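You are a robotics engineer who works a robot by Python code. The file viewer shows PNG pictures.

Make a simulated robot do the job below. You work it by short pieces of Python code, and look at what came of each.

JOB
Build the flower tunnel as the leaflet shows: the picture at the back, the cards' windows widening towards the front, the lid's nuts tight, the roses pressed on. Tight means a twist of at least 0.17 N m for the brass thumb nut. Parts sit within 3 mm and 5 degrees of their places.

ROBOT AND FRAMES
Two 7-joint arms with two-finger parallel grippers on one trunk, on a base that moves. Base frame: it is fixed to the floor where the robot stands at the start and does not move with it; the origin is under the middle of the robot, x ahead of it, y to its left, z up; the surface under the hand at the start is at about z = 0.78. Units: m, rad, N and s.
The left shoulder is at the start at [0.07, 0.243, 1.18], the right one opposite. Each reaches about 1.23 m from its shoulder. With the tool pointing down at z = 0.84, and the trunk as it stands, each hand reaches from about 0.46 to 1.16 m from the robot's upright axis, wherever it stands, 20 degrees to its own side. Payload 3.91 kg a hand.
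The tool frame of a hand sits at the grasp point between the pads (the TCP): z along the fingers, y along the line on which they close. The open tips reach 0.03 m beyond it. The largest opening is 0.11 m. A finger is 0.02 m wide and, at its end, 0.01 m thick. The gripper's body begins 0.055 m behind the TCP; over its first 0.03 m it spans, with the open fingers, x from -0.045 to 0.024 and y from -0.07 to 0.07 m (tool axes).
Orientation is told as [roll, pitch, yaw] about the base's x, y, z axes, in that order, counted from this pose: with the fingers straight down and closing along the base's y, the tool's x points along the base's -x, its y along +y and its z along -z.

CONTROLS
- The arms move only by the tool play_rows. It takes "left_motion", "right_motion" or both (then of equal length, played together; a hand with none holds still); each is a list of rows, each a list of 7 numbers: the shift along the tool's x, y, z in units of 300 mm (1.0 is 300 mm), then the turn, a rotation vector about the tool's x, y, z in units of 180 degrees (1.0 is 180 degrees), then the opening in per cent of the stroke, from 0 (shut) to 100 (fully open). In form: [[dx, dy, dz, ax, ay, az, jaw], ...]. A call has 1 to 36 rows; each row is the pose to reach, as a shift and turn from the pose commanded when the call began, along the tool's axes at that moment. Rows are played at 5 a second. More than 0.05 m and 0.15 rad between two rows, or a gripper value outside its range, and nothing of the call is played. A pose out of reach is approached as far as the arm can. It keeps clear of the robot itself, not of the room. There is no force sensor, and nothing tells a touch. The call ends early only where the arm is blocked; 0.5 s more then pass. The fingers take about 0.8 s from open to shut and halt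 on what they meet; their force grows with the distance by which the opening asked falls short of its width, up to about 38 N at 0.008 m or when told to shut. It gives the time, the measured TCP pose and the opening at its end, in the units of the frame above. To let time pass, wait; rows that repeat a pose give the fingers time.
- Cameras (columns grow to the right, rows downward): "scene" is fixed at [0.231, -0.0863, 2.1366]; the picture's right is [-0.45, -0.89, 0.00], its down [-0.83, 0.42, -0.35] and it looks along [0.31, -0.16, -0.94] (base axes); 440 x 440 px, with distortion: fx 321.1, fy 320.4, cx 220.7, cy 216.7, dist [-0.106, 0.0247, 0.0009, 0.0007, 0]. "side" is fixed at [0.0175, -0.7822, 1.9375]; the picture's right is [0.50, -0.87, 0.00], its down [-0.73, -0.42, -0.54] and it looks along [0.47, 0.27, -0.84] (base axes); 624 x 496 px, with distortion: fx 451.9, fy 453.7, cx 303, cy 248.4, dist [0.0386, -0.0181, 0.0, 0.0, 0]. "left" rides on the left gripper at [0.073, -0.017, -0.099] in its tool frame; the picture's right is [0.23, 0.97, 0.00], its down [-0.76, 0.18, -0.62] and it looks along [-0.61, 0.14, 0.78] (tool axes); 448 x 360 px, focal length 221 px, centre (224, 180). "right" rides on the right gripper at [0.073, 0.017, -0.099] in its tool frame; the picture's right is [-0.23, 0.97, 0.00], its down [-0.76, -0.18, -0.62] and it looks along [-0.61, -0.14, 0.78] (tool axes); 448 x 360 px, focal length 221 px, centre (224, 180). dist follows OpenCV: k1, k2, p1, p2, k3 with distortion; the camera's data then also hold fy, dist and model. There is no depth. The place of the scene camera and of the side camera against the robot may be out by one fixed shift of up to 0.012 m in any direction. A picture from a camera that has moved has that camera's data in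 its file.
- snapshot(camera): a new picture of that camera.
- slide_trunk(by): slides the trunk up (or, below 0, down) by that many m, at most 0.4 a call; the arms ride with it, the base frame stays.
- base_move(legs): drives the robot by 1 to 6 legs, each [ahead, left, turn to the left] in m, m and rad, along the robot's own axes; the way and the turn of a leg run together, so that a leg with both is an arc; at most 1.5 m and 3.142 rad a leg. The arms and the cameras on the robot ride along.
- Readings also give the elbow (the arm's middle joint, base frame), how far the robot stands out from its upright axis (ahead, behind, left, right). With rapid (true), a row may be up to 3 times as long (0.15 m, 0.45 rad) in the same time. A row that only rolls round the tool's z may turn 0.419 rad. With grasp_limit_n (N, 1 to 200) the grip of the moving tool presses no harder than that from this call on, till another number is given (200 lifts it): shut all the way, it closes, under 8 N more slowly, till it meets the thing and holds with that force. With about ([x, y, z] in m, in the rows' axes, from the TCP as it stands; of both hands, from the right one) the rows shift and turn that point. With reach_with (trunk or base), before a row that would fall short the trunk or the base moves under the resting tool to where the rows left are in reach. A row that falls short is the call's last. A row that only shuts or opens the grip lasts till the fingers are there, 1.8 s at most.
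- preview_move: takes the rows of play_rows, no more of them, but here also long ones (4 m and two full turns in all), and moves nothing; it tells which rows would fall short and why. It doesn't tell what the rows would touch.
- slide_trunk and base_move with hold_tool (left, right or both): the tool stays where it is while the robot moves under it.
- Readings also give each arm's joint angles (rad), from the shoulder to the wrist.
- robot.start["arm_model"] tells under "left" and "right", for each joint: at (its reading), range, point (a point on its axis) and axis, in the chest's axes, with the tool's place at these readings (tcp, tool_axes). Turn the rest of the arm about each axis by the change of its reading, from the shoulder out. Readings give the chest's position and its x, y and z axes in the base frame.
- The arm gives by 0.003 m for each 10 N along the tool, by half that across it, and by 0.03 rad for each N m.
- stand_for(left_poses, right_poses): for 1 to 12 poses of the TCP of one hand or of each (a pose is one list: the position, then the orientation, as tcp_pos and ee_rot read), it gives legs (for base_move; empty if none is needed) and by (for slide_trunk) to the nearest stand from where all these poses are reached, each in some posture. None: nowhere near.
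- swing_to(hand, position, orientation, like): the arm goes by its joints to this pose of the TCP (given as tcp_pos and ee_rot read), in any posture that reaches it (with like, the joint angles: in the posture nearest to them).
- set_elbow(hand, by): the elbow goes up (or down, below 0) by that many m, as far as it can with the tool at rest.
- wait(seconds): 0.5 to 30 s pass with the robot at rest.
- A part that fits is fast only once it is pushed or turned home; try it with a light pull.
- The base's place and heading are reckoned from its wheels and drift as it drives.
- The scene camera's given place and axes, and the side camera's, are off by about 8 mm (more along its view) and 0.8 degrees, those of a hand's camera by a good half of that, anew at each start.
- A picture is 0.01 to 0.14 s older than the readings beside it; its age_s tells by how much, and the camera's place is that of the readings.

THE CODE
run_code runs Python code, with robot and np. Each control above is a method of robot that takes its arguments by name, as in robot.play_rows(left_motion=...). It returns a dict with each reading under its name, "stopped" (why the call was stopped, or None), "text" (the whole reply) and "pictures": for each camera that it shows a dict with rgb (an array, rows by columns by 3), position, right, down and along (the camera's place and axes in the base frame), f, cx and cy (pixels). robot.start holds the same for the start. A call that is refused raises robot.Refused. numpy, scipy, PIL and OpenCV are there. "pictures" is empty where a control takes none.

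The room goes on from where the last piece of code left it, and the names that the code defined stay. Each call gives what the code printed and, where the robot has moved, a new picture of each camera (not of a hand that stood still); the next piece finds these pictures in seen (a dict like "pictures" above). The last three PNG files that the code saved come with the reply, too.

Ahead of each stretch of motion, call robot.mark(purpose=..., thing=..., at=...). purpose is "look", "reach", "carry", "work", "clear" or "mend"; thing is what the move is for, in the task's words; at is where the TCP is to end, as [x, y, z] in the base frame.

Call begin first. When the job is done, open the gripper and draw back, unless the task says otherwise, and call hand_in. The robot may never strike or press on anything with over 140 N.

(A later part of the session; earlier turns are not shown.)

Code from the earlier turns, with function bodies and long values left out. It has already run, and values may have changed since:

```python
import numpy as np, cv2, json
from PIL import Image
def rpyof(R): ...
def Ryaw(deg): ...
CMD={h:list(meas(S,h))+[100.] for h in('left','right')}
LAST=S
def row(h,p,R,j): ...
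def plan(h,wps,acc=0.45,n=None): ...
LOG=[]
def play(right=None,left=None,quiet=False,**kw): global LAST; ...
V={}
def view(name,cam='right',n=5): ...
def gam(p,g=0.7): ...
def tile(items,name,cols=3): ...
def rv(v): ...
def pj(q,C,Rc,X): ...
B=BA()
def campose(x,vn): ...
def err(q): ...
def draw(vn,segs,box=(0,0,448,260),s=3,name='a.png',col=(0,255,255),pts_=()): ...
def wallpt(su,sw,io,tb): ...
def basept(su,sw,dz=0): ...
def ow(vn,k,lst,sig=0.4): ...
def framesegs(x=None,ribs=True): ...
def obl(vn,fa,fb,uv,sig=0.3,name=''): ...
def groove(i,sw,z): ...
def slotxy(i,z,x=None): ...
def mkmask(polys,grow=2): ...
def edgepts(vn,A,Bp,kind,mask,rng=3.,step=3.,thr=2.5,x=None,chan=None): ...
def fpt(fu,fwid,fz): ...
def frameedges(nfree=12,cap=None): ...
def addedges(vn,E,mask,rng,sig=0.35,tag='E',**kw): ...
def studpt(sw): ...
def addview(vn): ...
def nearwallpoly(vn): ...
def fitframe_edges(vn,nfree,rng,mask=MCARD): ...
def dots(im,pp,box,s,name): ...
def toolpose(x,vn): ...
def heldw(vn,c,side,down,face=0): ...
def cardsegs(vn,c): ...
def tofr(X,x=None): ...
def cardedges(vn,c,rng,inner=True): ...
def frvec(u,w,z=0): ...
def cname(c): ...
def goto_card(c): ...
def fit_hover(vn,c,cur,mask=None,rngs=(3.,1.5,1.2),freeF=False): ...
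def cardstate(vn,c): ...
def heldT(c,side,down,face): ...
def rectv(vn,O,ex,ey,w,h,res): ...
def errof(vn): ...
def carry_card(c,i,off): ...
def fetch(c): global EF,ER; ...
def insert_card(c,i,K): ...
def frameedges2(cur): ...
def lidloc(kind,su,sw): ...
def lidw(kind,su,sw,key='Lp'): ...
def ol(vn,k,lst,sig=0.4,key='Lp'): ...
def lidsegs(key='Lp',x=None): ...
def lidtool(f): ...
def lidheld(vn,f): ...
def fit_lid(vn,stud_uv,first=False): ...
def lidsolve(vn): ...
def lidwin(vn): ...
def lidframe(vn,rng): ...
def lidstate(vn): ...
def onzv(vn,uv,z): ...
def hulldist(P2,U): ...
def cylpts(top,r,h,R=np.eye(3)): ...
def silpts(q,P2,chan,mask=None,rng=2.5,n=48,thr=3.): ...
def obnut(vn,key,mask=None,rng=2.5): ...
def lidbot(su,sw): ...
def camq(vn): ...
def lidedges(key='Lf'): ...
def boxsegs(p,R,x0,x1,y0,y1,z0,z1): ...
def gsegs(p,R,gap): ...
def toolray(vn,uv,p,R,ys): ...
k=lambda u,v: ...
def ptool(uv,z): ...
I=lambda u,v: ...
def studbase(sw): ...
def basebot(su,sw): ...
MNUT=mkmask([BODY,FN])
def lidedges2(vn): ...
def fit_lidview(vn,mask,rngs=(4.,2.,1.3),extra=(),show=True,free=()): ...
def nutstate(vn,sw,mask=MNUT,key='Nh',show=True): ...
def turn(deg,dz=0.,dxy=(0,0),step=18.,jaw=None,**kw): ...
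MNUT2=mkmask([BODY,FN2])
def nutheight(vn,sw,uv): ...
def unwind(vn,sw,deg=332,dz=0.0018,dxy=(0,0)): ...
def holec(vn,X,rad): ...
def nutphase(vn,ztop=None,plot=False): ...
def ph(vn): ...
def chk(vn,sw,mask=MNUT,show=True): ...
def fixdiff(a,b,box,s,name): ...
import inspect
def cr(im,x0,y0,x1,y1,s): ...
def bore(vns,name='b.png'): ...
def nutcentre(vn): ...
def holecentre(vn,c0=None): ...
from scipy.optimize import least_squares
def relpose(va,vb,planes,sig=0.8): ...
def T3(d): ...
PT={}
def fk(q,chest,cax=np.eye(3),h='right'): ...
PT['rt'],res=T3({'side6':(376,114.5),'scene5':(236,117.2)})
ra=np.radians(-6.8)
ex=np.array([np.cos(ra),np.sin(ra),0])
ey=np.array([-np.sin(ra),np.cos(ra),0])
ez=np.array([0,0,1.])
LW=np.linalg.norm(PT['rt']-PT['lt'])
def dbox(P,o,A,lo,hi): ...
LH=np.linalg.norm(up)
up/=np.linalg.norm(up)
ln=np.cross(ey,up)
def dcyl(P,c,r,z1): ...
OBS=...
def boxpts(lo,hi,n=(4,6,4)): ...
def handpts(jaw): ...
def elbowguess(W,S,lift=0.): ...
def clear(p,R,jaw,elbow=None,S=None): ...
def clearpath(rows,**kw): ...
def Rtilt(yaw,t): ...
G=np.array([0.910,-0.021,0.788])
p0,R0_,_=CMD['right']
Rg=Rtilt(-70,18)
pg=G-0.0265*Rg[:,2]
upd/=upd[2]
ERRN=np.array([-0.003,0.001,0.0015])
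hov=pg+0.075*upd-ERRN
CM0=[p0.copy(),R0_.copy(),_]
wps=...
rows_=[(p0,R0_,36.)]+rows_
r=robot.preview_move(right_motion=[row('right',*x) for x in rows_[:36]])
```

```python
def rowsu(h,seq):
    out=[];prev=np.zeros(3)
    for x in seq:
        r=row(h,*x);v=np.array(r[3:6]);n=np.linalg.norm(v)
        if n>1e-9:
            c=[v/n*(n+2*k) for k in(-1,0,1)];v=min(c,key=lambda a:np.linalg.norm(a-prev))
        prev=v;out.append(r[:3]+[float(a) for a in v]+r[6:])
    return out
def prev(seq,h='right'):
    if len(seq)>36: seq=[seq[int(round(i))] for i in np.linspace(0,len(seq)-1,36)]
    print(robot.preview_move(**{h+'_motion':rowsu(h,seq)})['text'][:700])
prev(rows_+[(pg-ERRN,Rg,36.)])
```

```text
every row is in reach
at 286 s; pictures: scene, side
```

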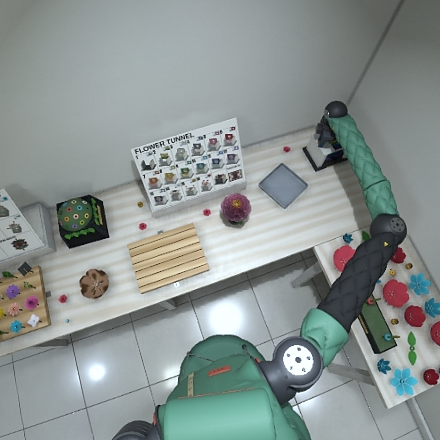

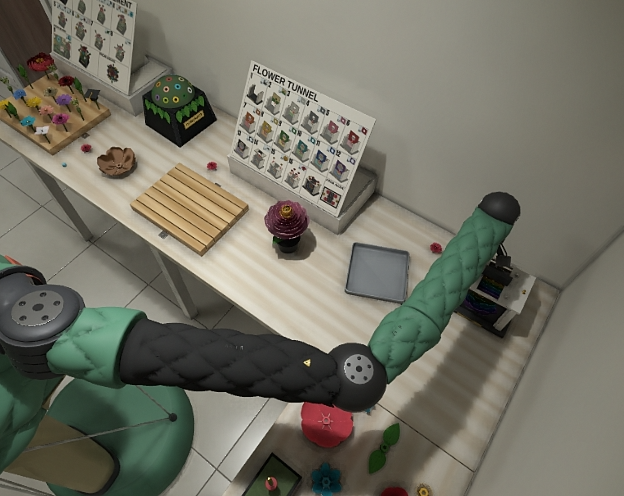

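```python
robot.mark(purpose='clear',thing='brass thumb nut',at=list(p0+[0,0,0.05]))
play(right=[(p0,R0_,36.)],quiet=True)
view('n36',n=8)
wps[0]['v']=0.16;wps[4]['v']=0.22;wps[5]['v']=0.16
rows_=plan('right',wps,acc=0.6);print(len(rows_),clearpath(rows_))
robot.mark(purpose='reach',thing='brass thumb nut',at=list(pg))
r=play(right=rows_)
view('m1',n=10);addview('m1')
E=fk(LAST['right_joint angles'],LAST['chest position'])[0][3];print(E,clearpath([(pg,Rg,36)],elbow=E+[0.01,0,-0.03]))
draw('m1',[(PT['pb'],PT['pt']),(PT['lb'],PT['lt']),(PT['pb'],PT['pb']+0.2*ex),(PT['pt'],PT['pt']+0.2*ex)],pts_=[PT['nut']])
```

```text
36 {'leaflet': (41, 'housing', 35), 'plinth': (33, 'finger', 35), 'dahlia': (64, 'finger', 20), 'pot': (32, 'camera', 35), 'backwall': (74, 'housing', 35)}
right rows 36 t 294.7 pos [ 0.903  -0.0029  0.887 ] err mm [-3.1  0.2  0.3] roterr deg [-0.1  -0.04 -0.02] gap 0.0392 q [1.51, 0.295, -1.676, 1.342, -1.845, 1.635, -0.857] elbow [0.5959, -0.3629, 1.1445] chest [0.0088, 0.0054, 1.1777]
[ 0.5968 -0.3541  1.1486] {'leaflet': (24, 'forearm', 0), 'plinth': (22, 'housing', 0), 'dahlia': (94, 'forearm', 0), 'pot': (38, 'camera', 0), 'backwall': (72, 'housing', 0)}
at 295 s; pictures: scene, right, side, a.png
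```

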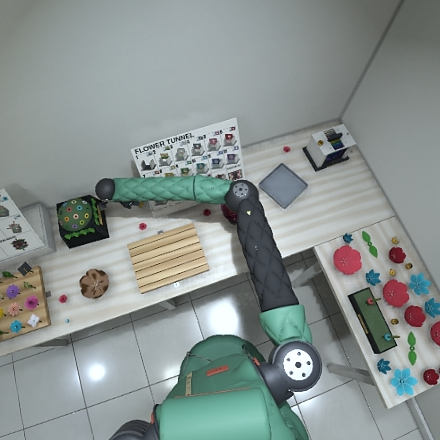

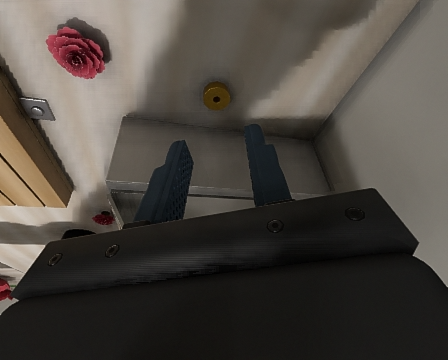

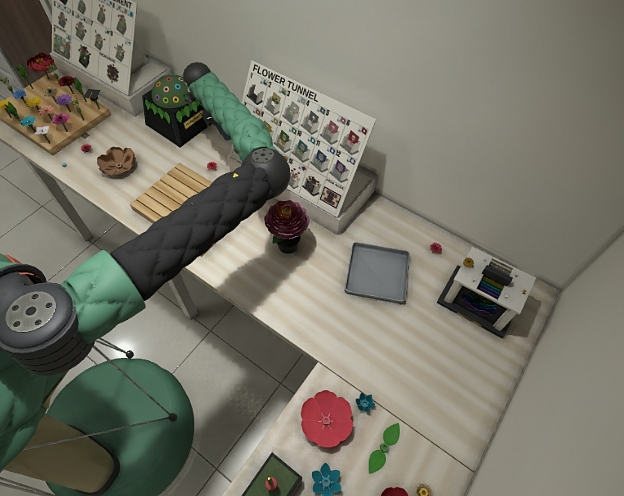

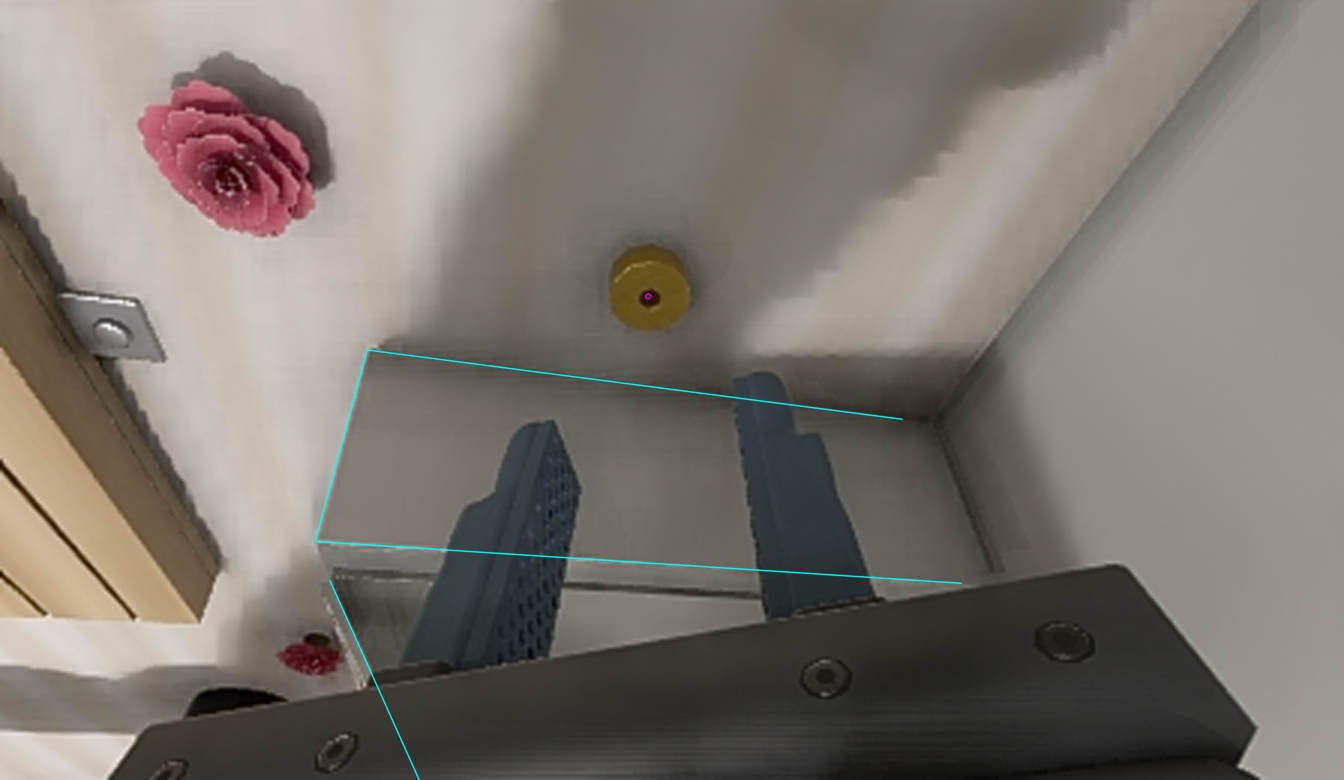

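```python
tile([(V['m1'],76,53,36,8),(V['m1'],103,217,18,16)],'a.png',cols=2)
tile([(V['m1'],216,96,20,12),(V['n1'],216,125,30,8),(V['n36'],216,150,30,8)],'b.png',cols=3)
```

```text
at 295 s; pictures: a.png, b.png
```

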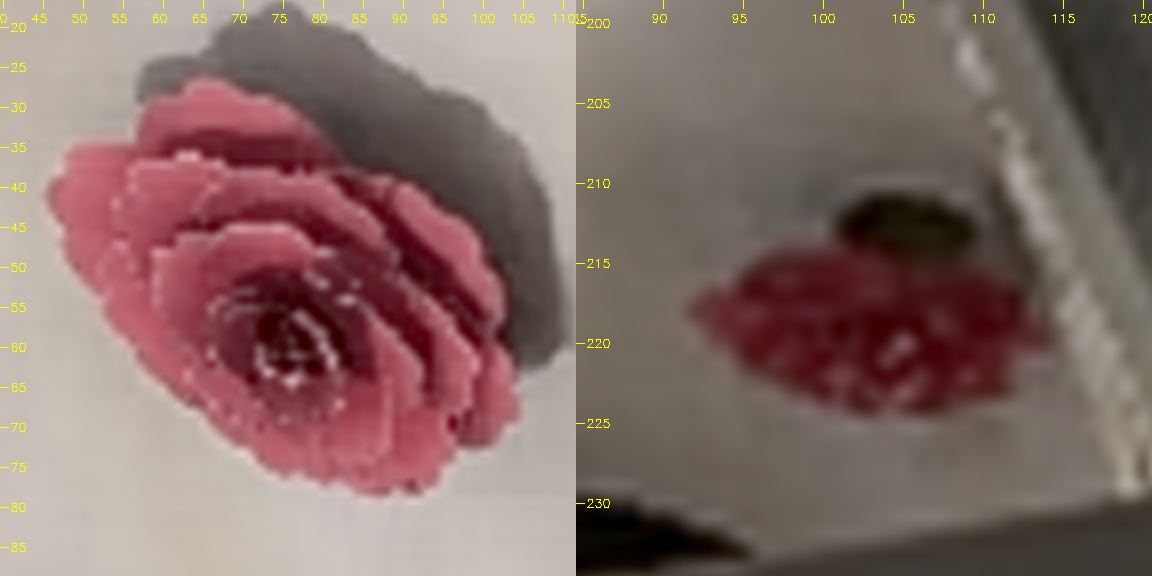

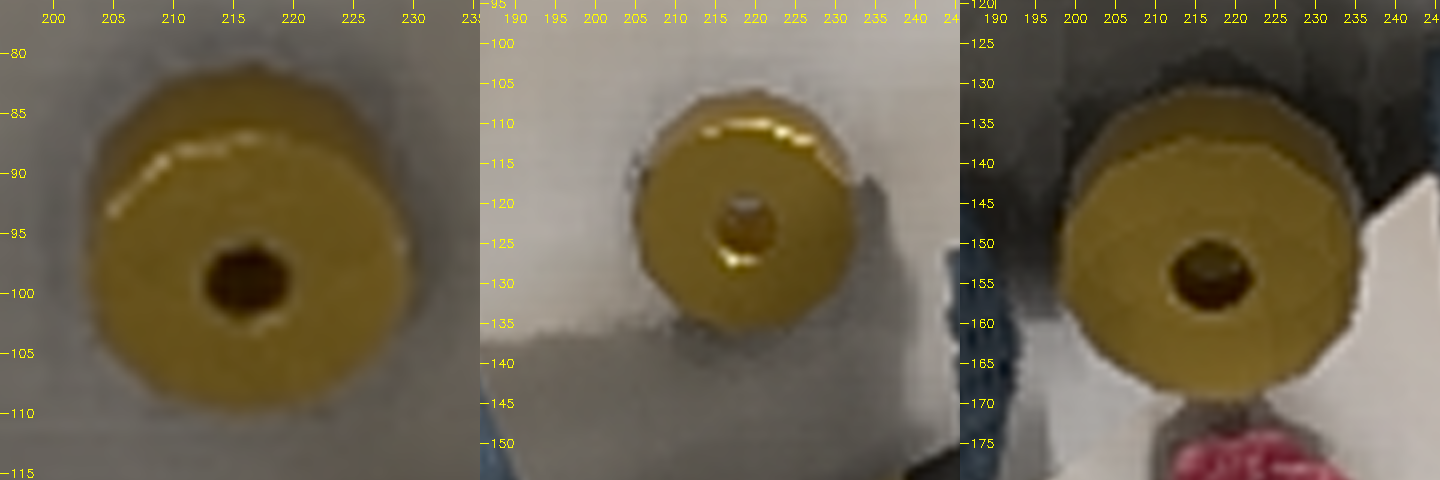

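```python
def fitnut(vn,top0,r=None,h=0.0098,mask=None,R=np.eye(3),fixz=False):
    q=V[vn];C,Rc=campose(B.x,vn);top=np.array(top0,float);r_=r or 0.0118
    for rng in(2.5,1.5):
        U=silpts(q,pj(q,C,Rc,cylpts(top,r_,h,R)),(0.5,0.5,-1),mask,rng,60,2.)
        if r is None:
            s=least_squares(lambda x:hulldist(pj(q,C,Rc,cylpts(np.r_[x[:2]*1e-3,top[2]],x[2]*1e-3,h,R)),U),np.r_[top[:2],r_]*1e3,loss='soft_l1',f_scale=0.3,diff_step=None);top[:2]=s.x[:2]*1e-3;r_=s.x[2]*1e-3
        else:
            s=least_squares(lambda x:hulldist(pj(q,C,Rc,cylpts(x*1e-3,r_,h,R)),U),top*1e3,loss='soft_l1',f_scale=0.3);top=s.x*1e-3
    return top,r_,len(U),np.std(s.fun)
fit_lidview('n36',MNUT2,show=False)
for vn,hh in(('n20',0.0137),('n25',0.0128),('n28',0.0123),('n33',0.0123),('n36',0.0123)):
    t0=onzv(vn,holecentre(vn),0.9111+hh)[0];print(vn,fitnut(vn,t0))
print(fitnut('m1',PT['nut']))
print(T3({'r2':(384,62.3),'r5':(355.7,51),'r3':(431.4,77.6),'r4':(428.2,76.4),'scene5':(139.8,204),'m1':(216.1,99.0)}))
print(toolpose(B.x,'m1')[0],CMD['right'][0],errof('m1'))
```

```text
n36 pts 172 rms 0.37 n [-2.3704 -3.9066  2.1091 -0.8074 -0.6348 -0.8708] sd [1.776  1.5421 1.3095 0.2117 0.2818 0.1348]
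n20 (array([ 0.7641, -0.8651,  0.9248]), np.float64(0.011870710545740461), 60, np.float64(0.22913623556497922))
n25 (array([ 0.7642, -0.8652,  0.9239]), np.float64(0.011893342793686588), 60, np.float64(0.27806503866755866))
n28 (array([ 0.7642, -0.8646,  0.9234]), np.float64(0.011605619308882029), 57, np.float64(0.24548135401526097))
n33 (array([ 0.7639, -0.8647,  0.9234]), np.float64(0.011722718901056252), 59, np.float64(0.41784752182662527))
n36 (array([ 0.7643, -0.8645,  0.9234]), np.float64(0.011656093594493377), 56, np.float64(0.3813148500536144))
(array([ 0.9103, -0.0218,  0.7935]), np.float64(0.011342640736464365), 59, np.float64(0.3630604904113743))
(array([ 0.9097, -0.0206,  0.7935]), [array([-0.1, -0.3]), array([0.5, 0.3]), array([1. , 0.2]), array([-0.4,  0. ]), array([0.1, 0.1]), array([-0.4, -0.6])])
[ 0.9029 -0.0024  0.8877] [ 0.9061 -0.0031  0.8867] [-0.0032  0.0008  0.001 ]
at 295 s; pictures: none, as the robot has not moved
```

```python
top=onzv('m1',(216.1,99.0),0.7913)[0];G=top-[0,0,0.0035];pg=G-0.0265*Rg[:,2];print(top,pg)
e=errof('m1');tgt=pg-e+[0,0,0.003]
rows_=plan('right',[dict(p=tgt,v=0.10)]);print(clearpath(rows_))
play(right=rows_)
view('m2',n=10);addview('m2')
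t,r_,n_,sd=fitnut('m2',top);print(t,r_,sd);t2=fitnut('m2',top,r=0.0117)[0];print(t2)
p,R=toolpose(B.x,'m2');print('G in tool',R.T@(t-[0,0,0.0035]-p)*1e3,R.T@(t2-[0,0,0.0035]-p)*1e3,errof('m2')*1e3)
draw('m2',[(PT['pb'],PT['pt']),(PT['lb'],PT['lt']),(PT['pb'],PT['pb']+0.2*ex),(PT['pt'],PT['pt']+0.2*ex)],pts_=[top])
```

```text
[ 0.9103 -0.0228  0.7913] [ 0.9075 -0.0151  0.813 ]
{'leaflet': (21, 'forearm', 4), 'plinth': (20, 'finger', 4), 'dahlia': (69, 'forearm', 4), 'pot': (31, 'camera', 0), 'backwall': (68, 'housing', 4)}
right rows 5 t 296.2 pos [ 0.9079 -0.0151  0.8163] err mm [-2.8  0.8  1.3] roterr deg [-0.1  -0.04 -0.02] gap 0.0392 q [1.445, 0.29, -1.71, 1.297, -1.89, 1.562, -0.867] elbow [0.5952, -0.3633, 1.1061] chest [0.0088, 0.0053, 1.1777]
[ 0.9122 -0.0243  0.7913] 0.01168090683390594 0.3250672793539541
[ 0.9122 -0.0246  0.791 ]
G in tool [-0.3986 -0.8837 30.8926] [-0.5781 -0.9439 31.2356] [-1.1623  1.2282  2.0276]
at 296 s; pictures: scene, right, side, a.png
```

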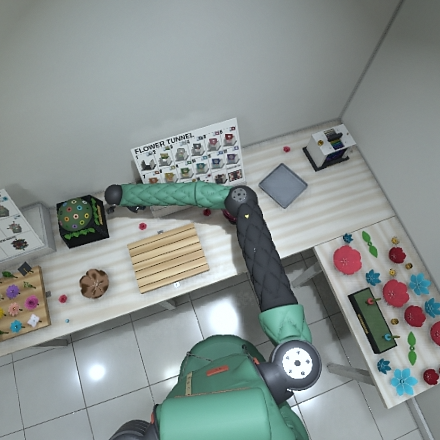

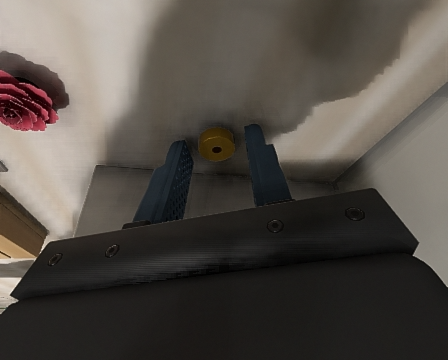

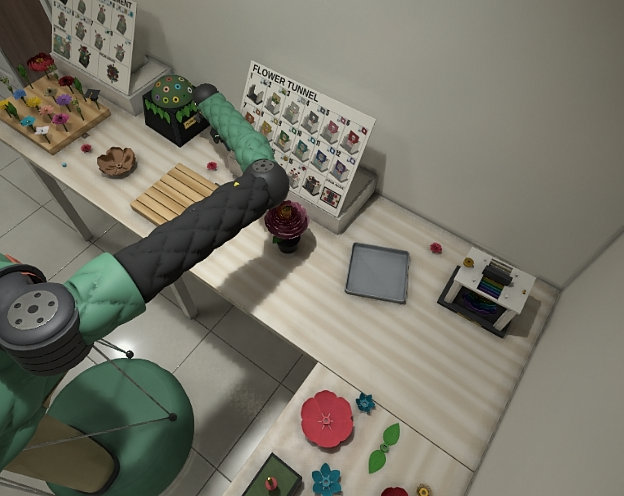

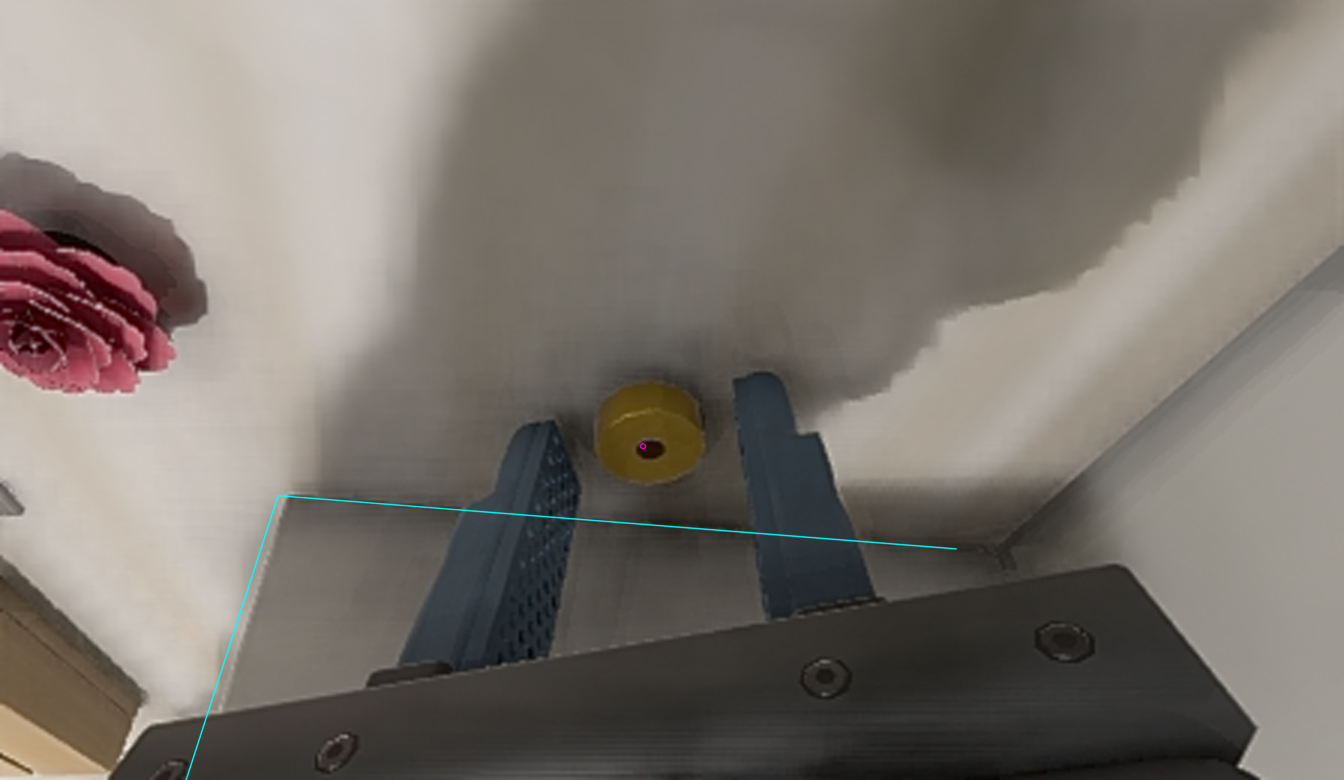

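```python
p0,R0_,_=CMD['right'];p1=p0+R0_@np.array([-0.0005,-0.0007,0.0042])
play(right=[(p1,R0_,36.),(p1,R0_,36.),(p1,R0_,0.)],grasp_limit_n=25)
view('m3',n=10);addview('m3')
MF=np.zeros((360,448),bool);MF[:,:201]=True;MF[:,231:]=True
t,r_,n_,sd=fitnut('m3',top,mask=MF);print(t,r_,n_,sd)
p,R=toolpose(B.x,'m3');print('G in tool',R.T@(t-[0,0,0.0035]-p)*1e3,errof('m3')*1e3)
tile([(V['m2'],216,148,30,9),(V['m3'],216,148,30,9)],'a.png',cols=2)
```

```text
right rows 3 t 297.8 pos [ 0.9084 -0.0171  0.813 ] err mm [-2.2  0.7  1.8] roterr deg [-0.26  0.08 -0.07] gap 0.0233 q [1.442, 0.29, -1.714, 1.293, -1.892, 1.562, -0.871] elbow [0.5977, -0.361, 1.1079] chest [0.0086, 0.0053, 1.1777]
[ 0.9117 -0.0248  0.7913] 0.011554108280463268 35 0.17419276936787492
G in tool [ 0.3928 -0.3672 26.6564] [-1.255   0.5989  2.0589]
at 298 s; pictures: scene, right, side, a.png
```

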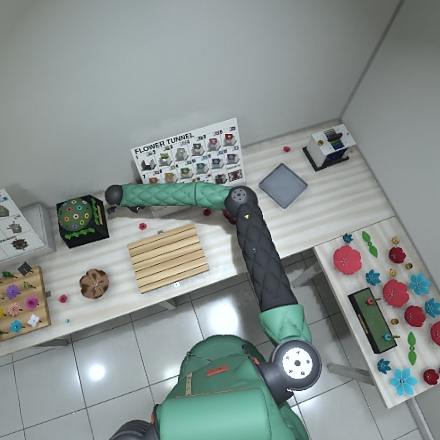

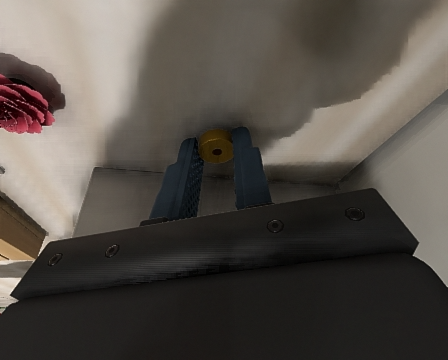

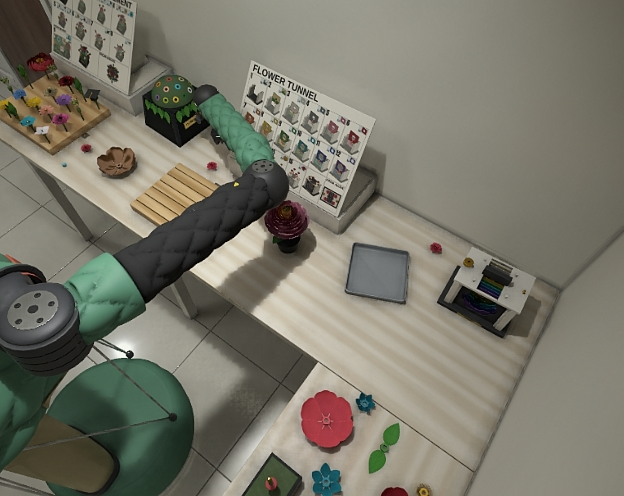

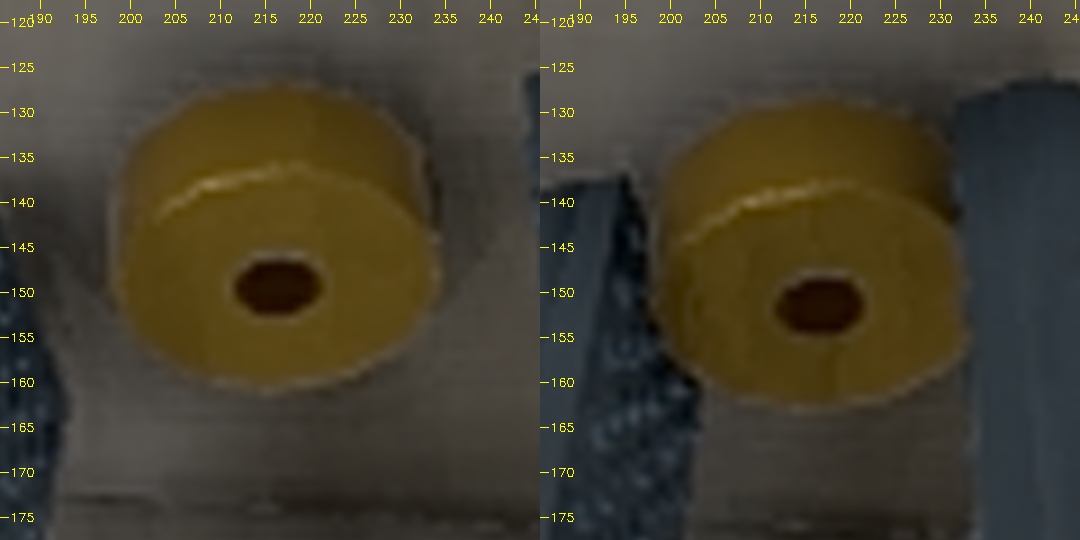

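```python
Rn_tool=R.T.copy()   # nut axes in tool frame (columns), nut level at pick
Ntop=R.T@(t-p);print('nut top in tool',Ntop*1e3,'axis',Rn_tool[:,2])
DB=np.array([0.04,-0.045,0])
Rs=Rtilt(-35,18);st=studpt(-1)(B.x)
hovS=st+[0,0,0.0123+0.055]-Rs@Ntop-np.array([-0.0015,0.002,0.0023])
p0,R0_,_=CMD['right']
wps=[dict(p=p0+0.08*upd,v=0.16,r=0.04),
     dict(p=[0.76,-0.01,1.0],R=Rtilt(-66,18),r=0.08),
     dict(p=[0.70,-0.25,1.05],R=Rtilt(-58,18),r=0.1),
     dict(p=[0.70,-0.65,1.05],R=Rtilt(-45,18),r=0.15),
     dict(p=hovS-DB,R=Rs)]
rows_=plan('right',wps,acc=0.55);print(len(rows_),clearpath(rows_),hovS);prev(rows_)
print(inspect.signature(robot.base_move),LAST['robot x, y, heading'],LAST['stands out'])
print('base rim',[onzv('side7',uv,z).round(2) for uv,z in[((193,430),0.15),((150,362),0.15)]],'side table edge',[onzv('side7',uv,0.779).round(2) for uv in[(320,362),(225,490)]],'legs',[onzv('scene7',uv,0.0).round(2) for uv in[(328,367),(293,270),(190,305)]])
```

```text
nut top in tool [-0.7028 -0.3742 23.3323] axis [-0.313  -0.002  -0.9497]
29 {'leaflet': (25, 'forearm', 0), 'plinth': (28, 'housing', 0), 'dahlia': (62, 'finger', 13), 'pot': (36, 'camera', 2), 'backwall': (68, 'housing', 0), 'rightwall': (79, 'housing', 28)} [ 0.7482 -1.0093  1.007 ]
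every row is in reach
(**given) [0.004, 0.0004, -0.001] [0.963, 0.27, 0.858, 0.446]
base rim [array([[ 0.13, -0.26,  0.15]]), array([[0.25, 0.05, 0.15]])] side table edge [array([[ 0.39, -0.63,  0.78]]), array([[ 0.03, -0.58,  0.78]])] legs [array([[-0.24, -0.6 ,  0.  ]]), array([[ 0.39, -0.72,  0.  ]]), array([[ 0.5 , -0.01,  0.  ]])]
at 298 s; pictures: scene, side
```

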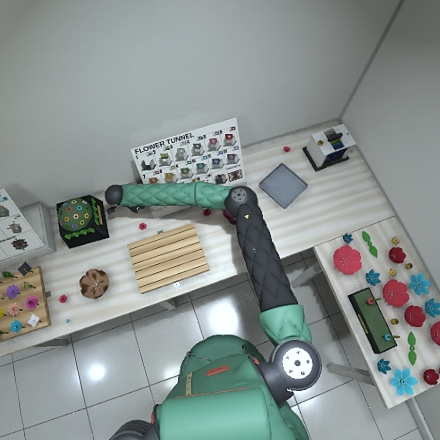

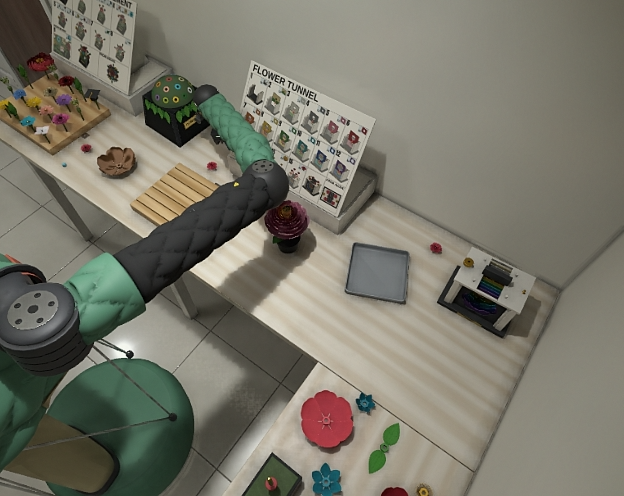

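```python
robot.mark(purpose='carry',thing='brass thumb nut',at=list(st+[0,0,0.009]-Rs@Ntop))
r=play(right=rows_)
view('m4',n=10);fit_lidview('m4',MNUT)
print(errof('m4')*1e3,LAST['robot x, y, heading'],LAST['left_tcp_pos'])
tile([(V['m3'],216,148,30,9),(V['m4'],216,148,30,9)],'b.png',cols=2)
```

```text
right rows 29 t 304.6 pos [ 0.7076 -0.9646  1.0109] err mm [-0.6 -0.3  3.9] roterr deg [-0.26 -0.09 -0.29] gap 0.0233 q [1.538, 1.442, -1.503, 1.199, -1.705, 1.302, -2.754] elbow [0.1768, -0.7743, 1.1822] chest [0.0055, -0.0002, 1.1822]
m4 pts 136 rms 0.27 n [-0.8163 -0.242   2.2777  1.4423 -0.4168 -1.2668] sd [1.6848 1.6286 1.5437 0.3183 0.4291 0.3332]
[-0.5952 -0.3927  3.6356] [0.004, 0.0004, -0.001] [0.449, 0.6781, 1.1399]
at 305 s; pictures: scene, right, side, a.png, b.png
```

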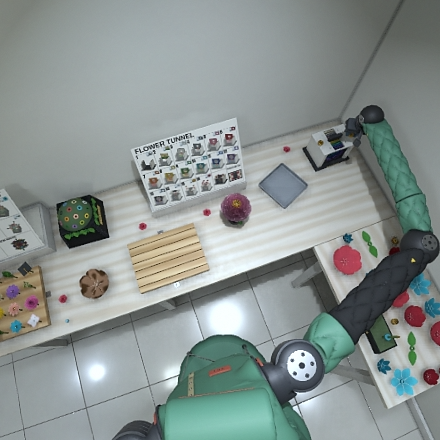

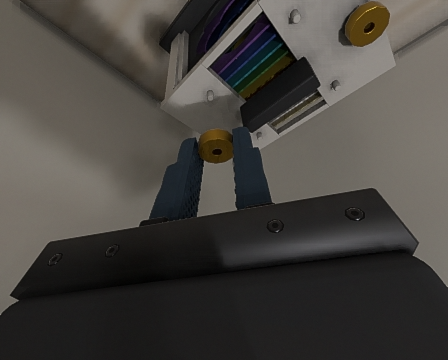

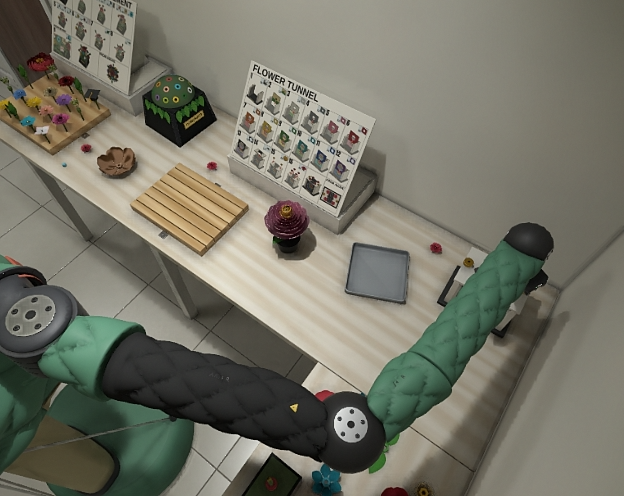

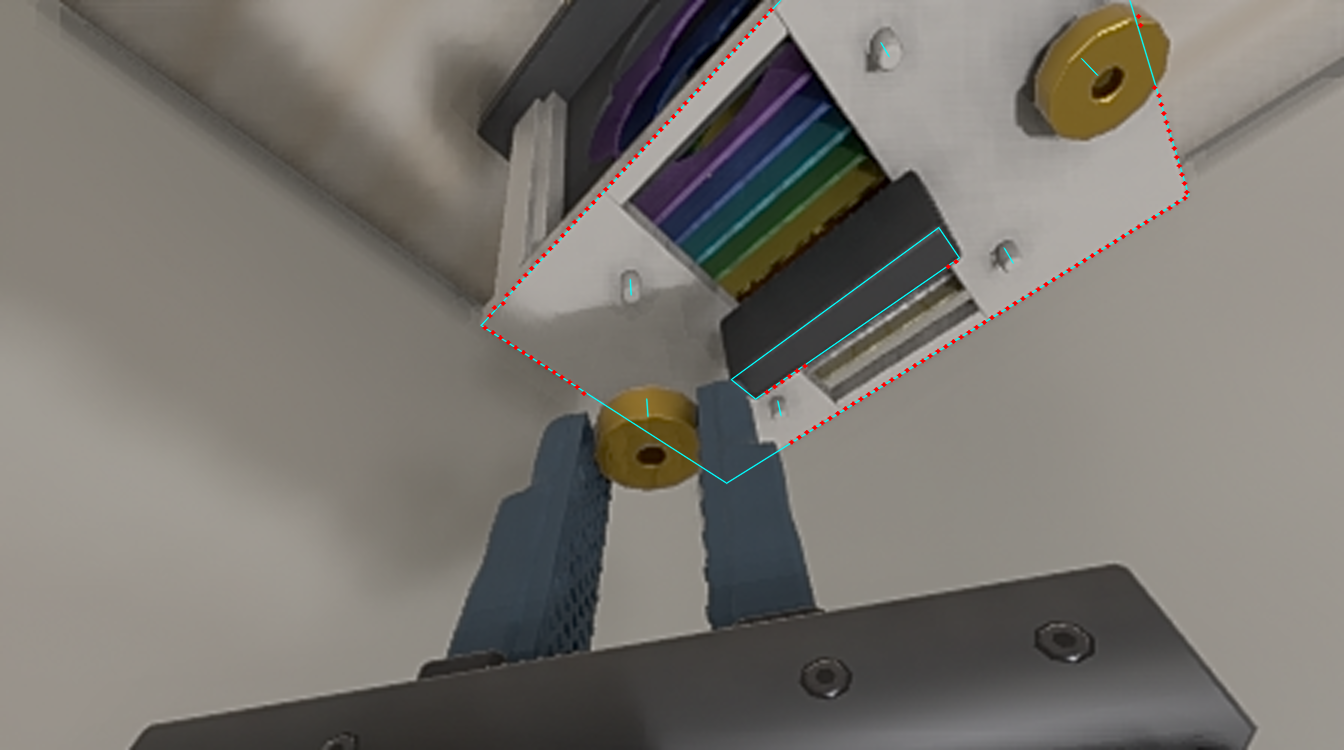

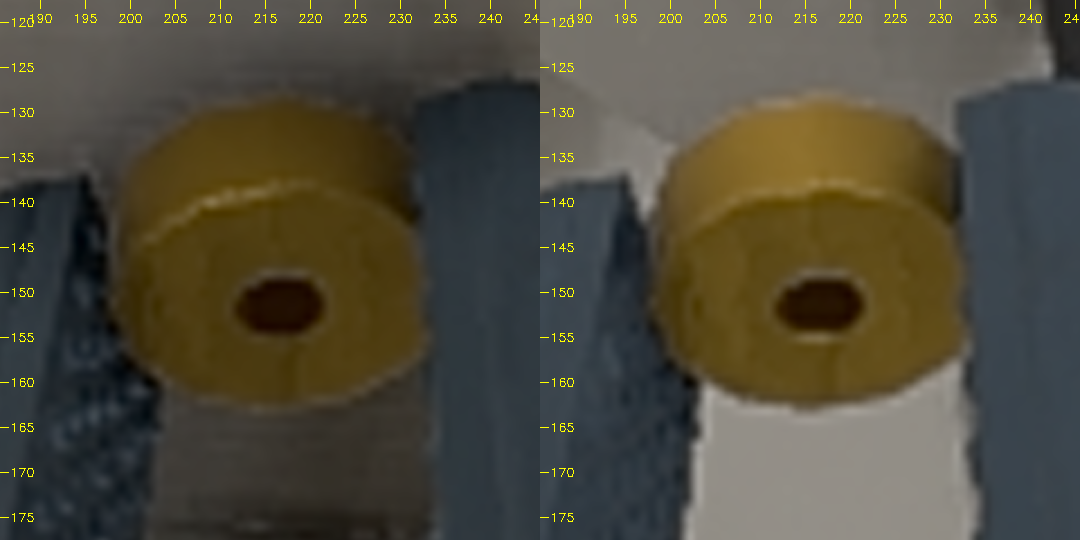

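```python
b0=np.array(LAST['robot x, y, heading'])
r=robot.base_move(legs=[[0.04,-0.045,0.]]);LAST=r;print(r['text'])
b1=np.array(r['robot x, y, heading']);D=rv([0,0,b1[2]-b0[2]])
for h in CMD: CMD[h]=[D@(CMD[h][0]-np.r_[b0[:2],0])+np.r_[b1[:2],0],D@CMD[h][1],CMD[h][2]]
view('m5',n=10);B.par('n_m5',np.zeros(6),[0.002,0.002,0.01,0.004,0.004,0.0009])
draw('m5',lidsegs('Lf'),name='b.png')
```

```text
time_s: 306.2
left_tcp_pos: [0.4887, 0.6328, 1.1411]
left_ee_rot: [0.002, 0.0, 0.787]
left_finger_gap: 0.1101
left_joint angles: [1.611, 1.819, -1.292, 2.077, -1.422, 1.848, -2.077]
left_elbow: [0.0111, 0.7309, 1.185]
right_tcp_pos: [0.7466, -1.0113, 1.0112]
right_ee_rot: [-0.001, -0.316, -0.615]
right_finger_gap: 0.0233
right_joint angles: [1.538, 1.443, -1.503, 1.203, -1.707, 1.302, -2.754]
right_elbow: [0.2156, -0.8187, 1.1826]
trunk travel left (down, up): [-0.628, 0.312]
robot x, y, heading: [0.0415, -0.0437, -0.002]
stands out: [0.743, 0.27, 0.85, 1.015]
chest position: [0.046, -0.0464, 1.1825]
chest axes: [[1.0, 0.0001, -0.0055], [-0.0001, 1.0, 0.0019], [0.0055, -0.0019, 1.0]]
at 306 s; pictures: scene, right, left, side, b.png
```

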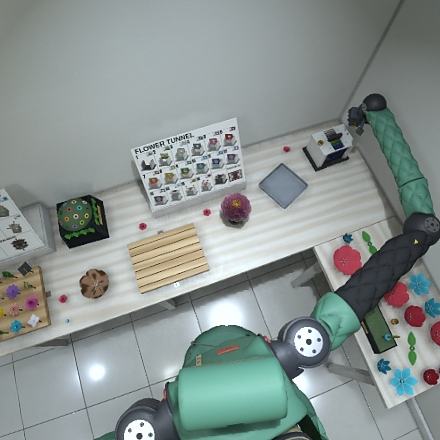

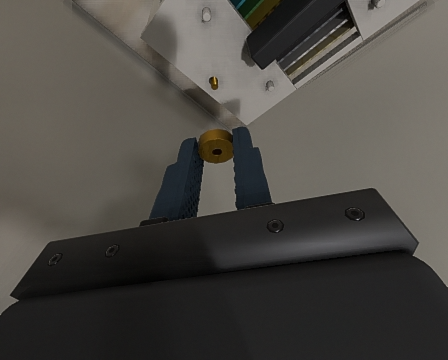

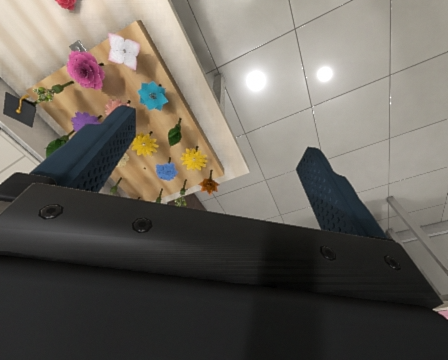

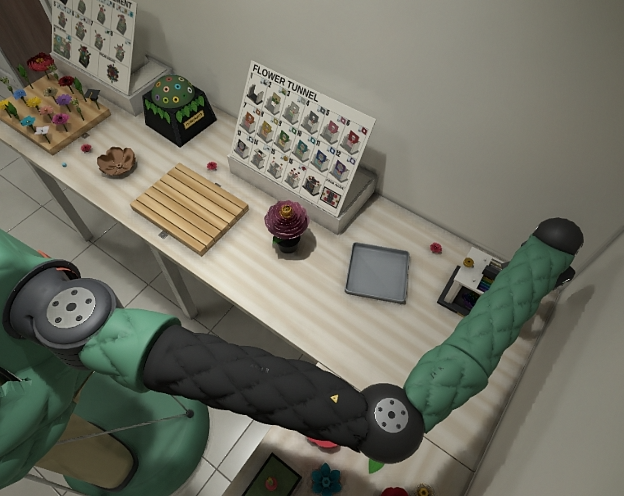

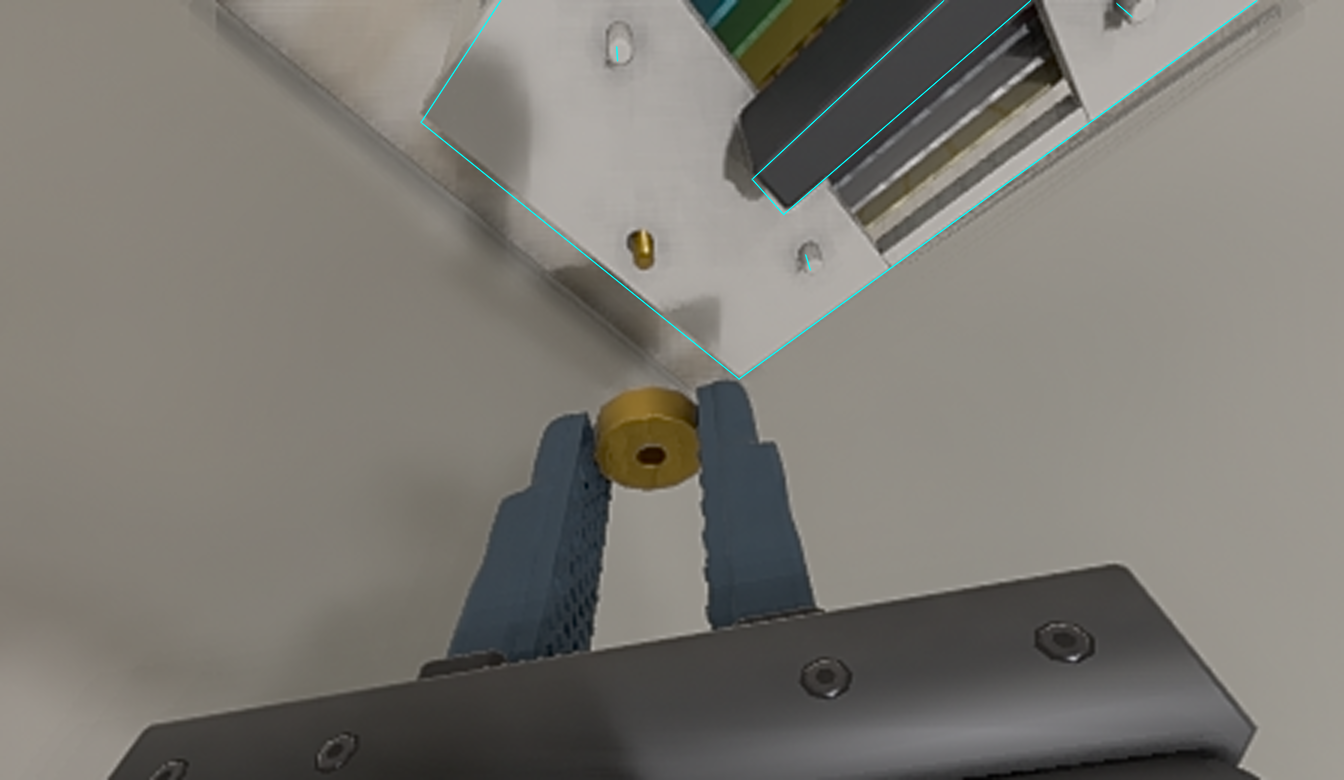

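```python
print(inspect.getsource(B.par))
fit_lidview('m5',MNUT,rngs=(5,3,2,1.3))
print(errof('m5')*1e3)
def studsil(vn,top,r=0.0025,h=0.0085):
    q=V[vn];C,Rc=campose(B.x,vn);return pj(q,C,Rc,cylpts(top,r,h))
ims=[]
for vn in['m5','n27','n25']:
    q=V[vn];C,Rc=campose(B.x,vn);c=pj(q,C,Rc,studpt(-1)(B.x)-[0,0,0.004])[0];print(vn,c)
    if c[0]<0 or c[0]>448 or c[1]>250 or c[1]<0: continue
    s=20;h=12;u,v=np.round(c).astype(int);M=np.array([[s,0,-(u-h)*s+(s-1)/2],[0,s,-(v-h)*s+(s-1)/2]],float)
    im=cv2.warpAffine(gam(q),M,(2*h*s,2*h*s),flags=cv2.INTER_CUBIC);P2=studsil(vn,studpt(-1)(B.x));k=len(P2)//2
    for part in(P2[:k],P2[k:]): cv2.polylines(im,[(np.c_[part,np.ones(k)]@M.T).astype(np.int32)],True,(0,255,255),1)
    ims.append(im)
Image.fromarray(np.hstack(ims)).save('b.png')
```

```text
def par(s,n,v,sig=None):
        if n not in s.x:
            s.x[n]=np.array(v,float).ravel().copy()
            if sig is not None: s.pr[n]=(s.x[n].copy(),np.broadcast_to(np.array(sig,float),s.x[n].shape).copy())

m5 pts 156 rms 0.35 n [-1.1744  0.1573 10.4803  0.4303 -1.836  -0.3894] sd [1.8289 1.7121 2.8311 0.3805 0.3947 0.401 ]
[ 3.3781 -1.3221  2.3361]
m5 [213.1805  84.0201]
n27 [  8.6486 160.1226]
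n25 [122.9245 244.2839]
at 306 s; pictures: a.png, b.png
```

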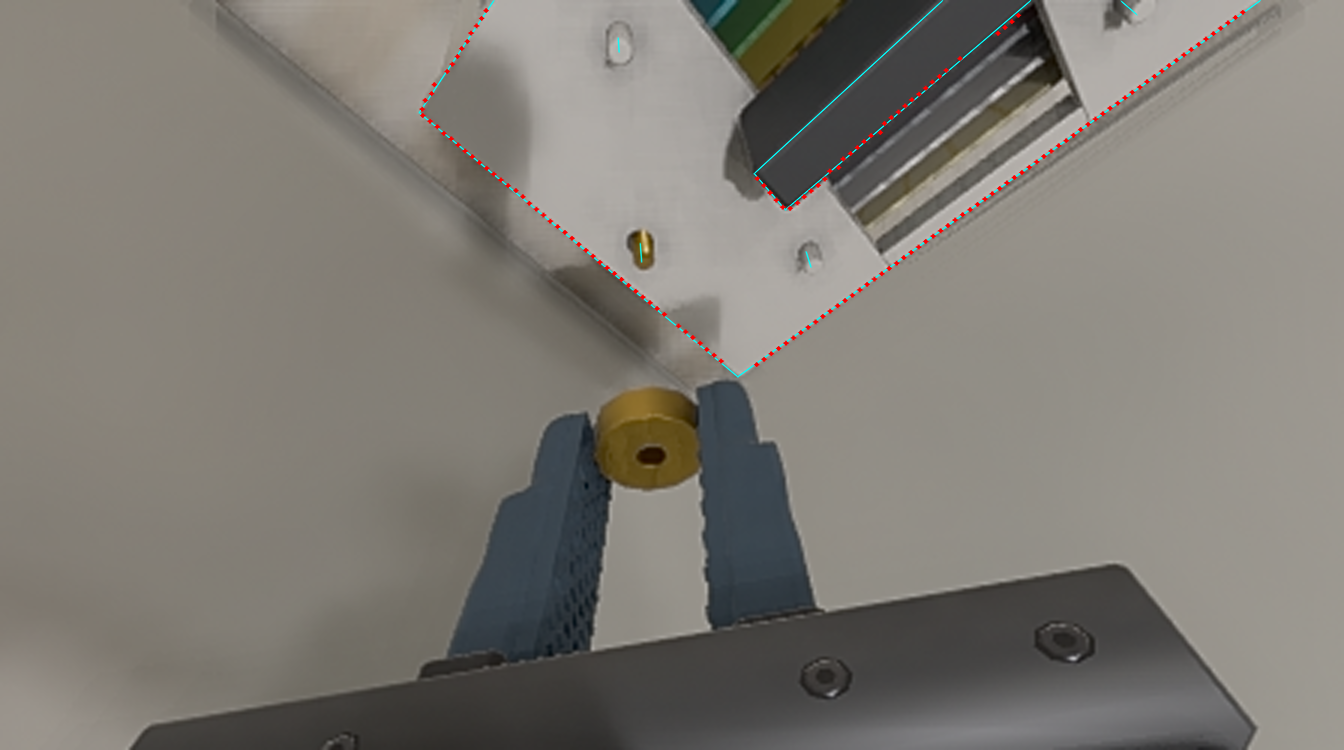

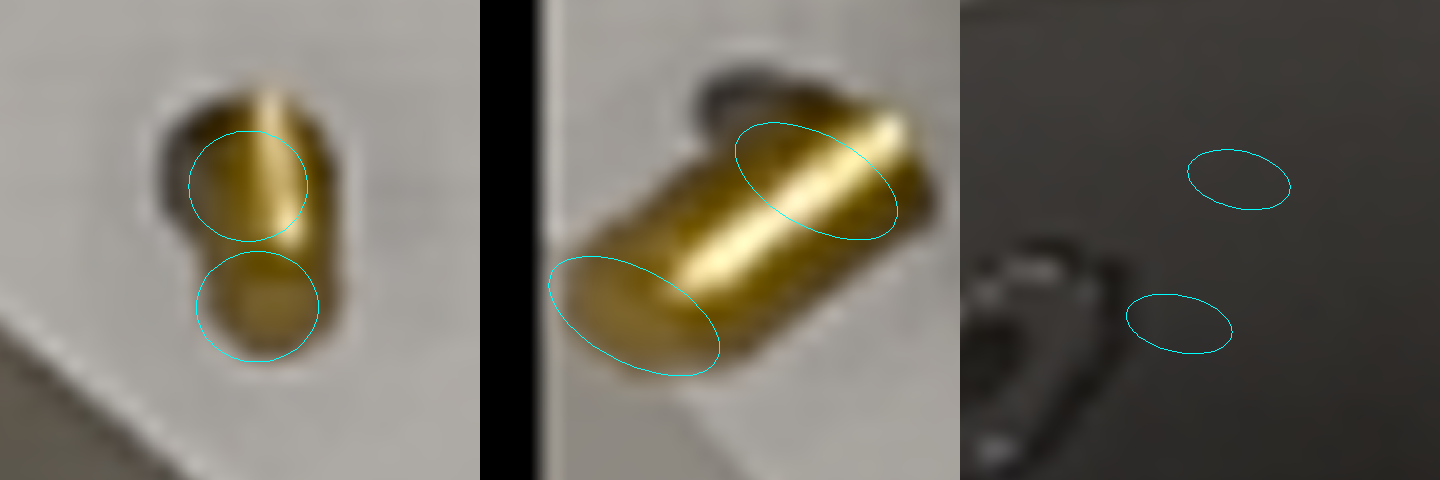

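```python
uv={vn:pj(V[vn],*campose(B.x,vn),studpt(-1)(B.x))[0]+d for vn,d in(('m5',[0.75,-0.15]),('n27',[0.55,0.45]))}
X,res=T3(uv);print(X,res,(X-st)*1e3,(onzv('m5',uv['m5'],0.920)[0]-st)*1e3,(onzv('n27',uv['n27'],0.920)[0]-st)*1e3)
SR=st+[0.0005,0.0003,0]
# later views share the heading/place error found here
BE=dict(yaw=0.007,dp=np.array([0.0004,-0.0016,0]))
def addview(vn):
    if V[vn]['cam']=='right':
        if V[vn].get('moved'): B.par('n_'+vn,np.r_[0,0,BE['yaw'],BE['dp']],[0.002,0.002,0.004,0.0015,0.0015,0.0009])
        else: B.par('n_'+vn,np.zeros(6),[0.002]*3+[0.0009]*3)
_view=view
def view(name,cam='right',n=5):
    q=_view(name,cam,n);q['moved']=True;return q
def nut2(vn,show=True,fit=True):
    p,R=fit_lidview(vn,MNUT,show=show) if fit else toolpose(B.x,vn)
    tp=p+R@Ntop;ax=R@Rn_tool[:,2];bt=tp-0.0123*ax
    print('nut bottom - stud tip',((bt-SR)*1e3).round(2),'axis',np.degrees(ax[:2]).round(2),'err',(errof(vn)*1e3).round(1));return bt-SR,ax
d,ax=nut2('m5',fit=False)
p0,R0_,j=CMD['right'];Dr=rv(np.cross(ax,ez));R1=Dr@R0_;nb=R0_@Ntop-0.0123*ez
p1=p0-d+[0,0,0.004]+(nb-Dr@nb)
play(right=plan('right',[dict(p=p1,R=R1,v=0.10)]))
view('m6',n=10);d,ax=nut2('m6')
```

```text
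[ 0.7531 -1.0115  0.9205] [array([-0.,  0.]), array([ 0., -0.])] [0.1701 0.6807 0.4429] [ 0.4049  0.4489 -0.0444] [ 0.4099  0.0549 -0.0444]
nut bottom - stud tip [ 0.97 -3.4  55.06] axis [ 0.05 -0.11] err [ 3.4 -1.3  2.3]
right rows 4 t 307.6 pos [ 0.7456 -1.0062  0.9604] err mm [ 1.9 -0.5  4.5] roterr deg [ 0.   -0.01 -0.2 ] gap 0.0233 q [1.466, 1.443, -1.522, 1.208, -1.686, 1.216, -2.737] elbow [0.2154, -0.8186, 1.1735] chest [0.045, -0.0452, 1.182]
m6 pts 177 rms 0.46 n [-2.9103 -1.7755 14.1423  1.3581 -2.2654 -2.231 ] sd [1.7013 1.5559 2.0452 0.2238 0.3057 0.1765]
nut bottom - stud tip [0.36 0.17 4.08] axis [-0.09  0.02] err [ 3.7 -1.2  2.4]
at 308 s; pictures: scene, right, side, a.png
```

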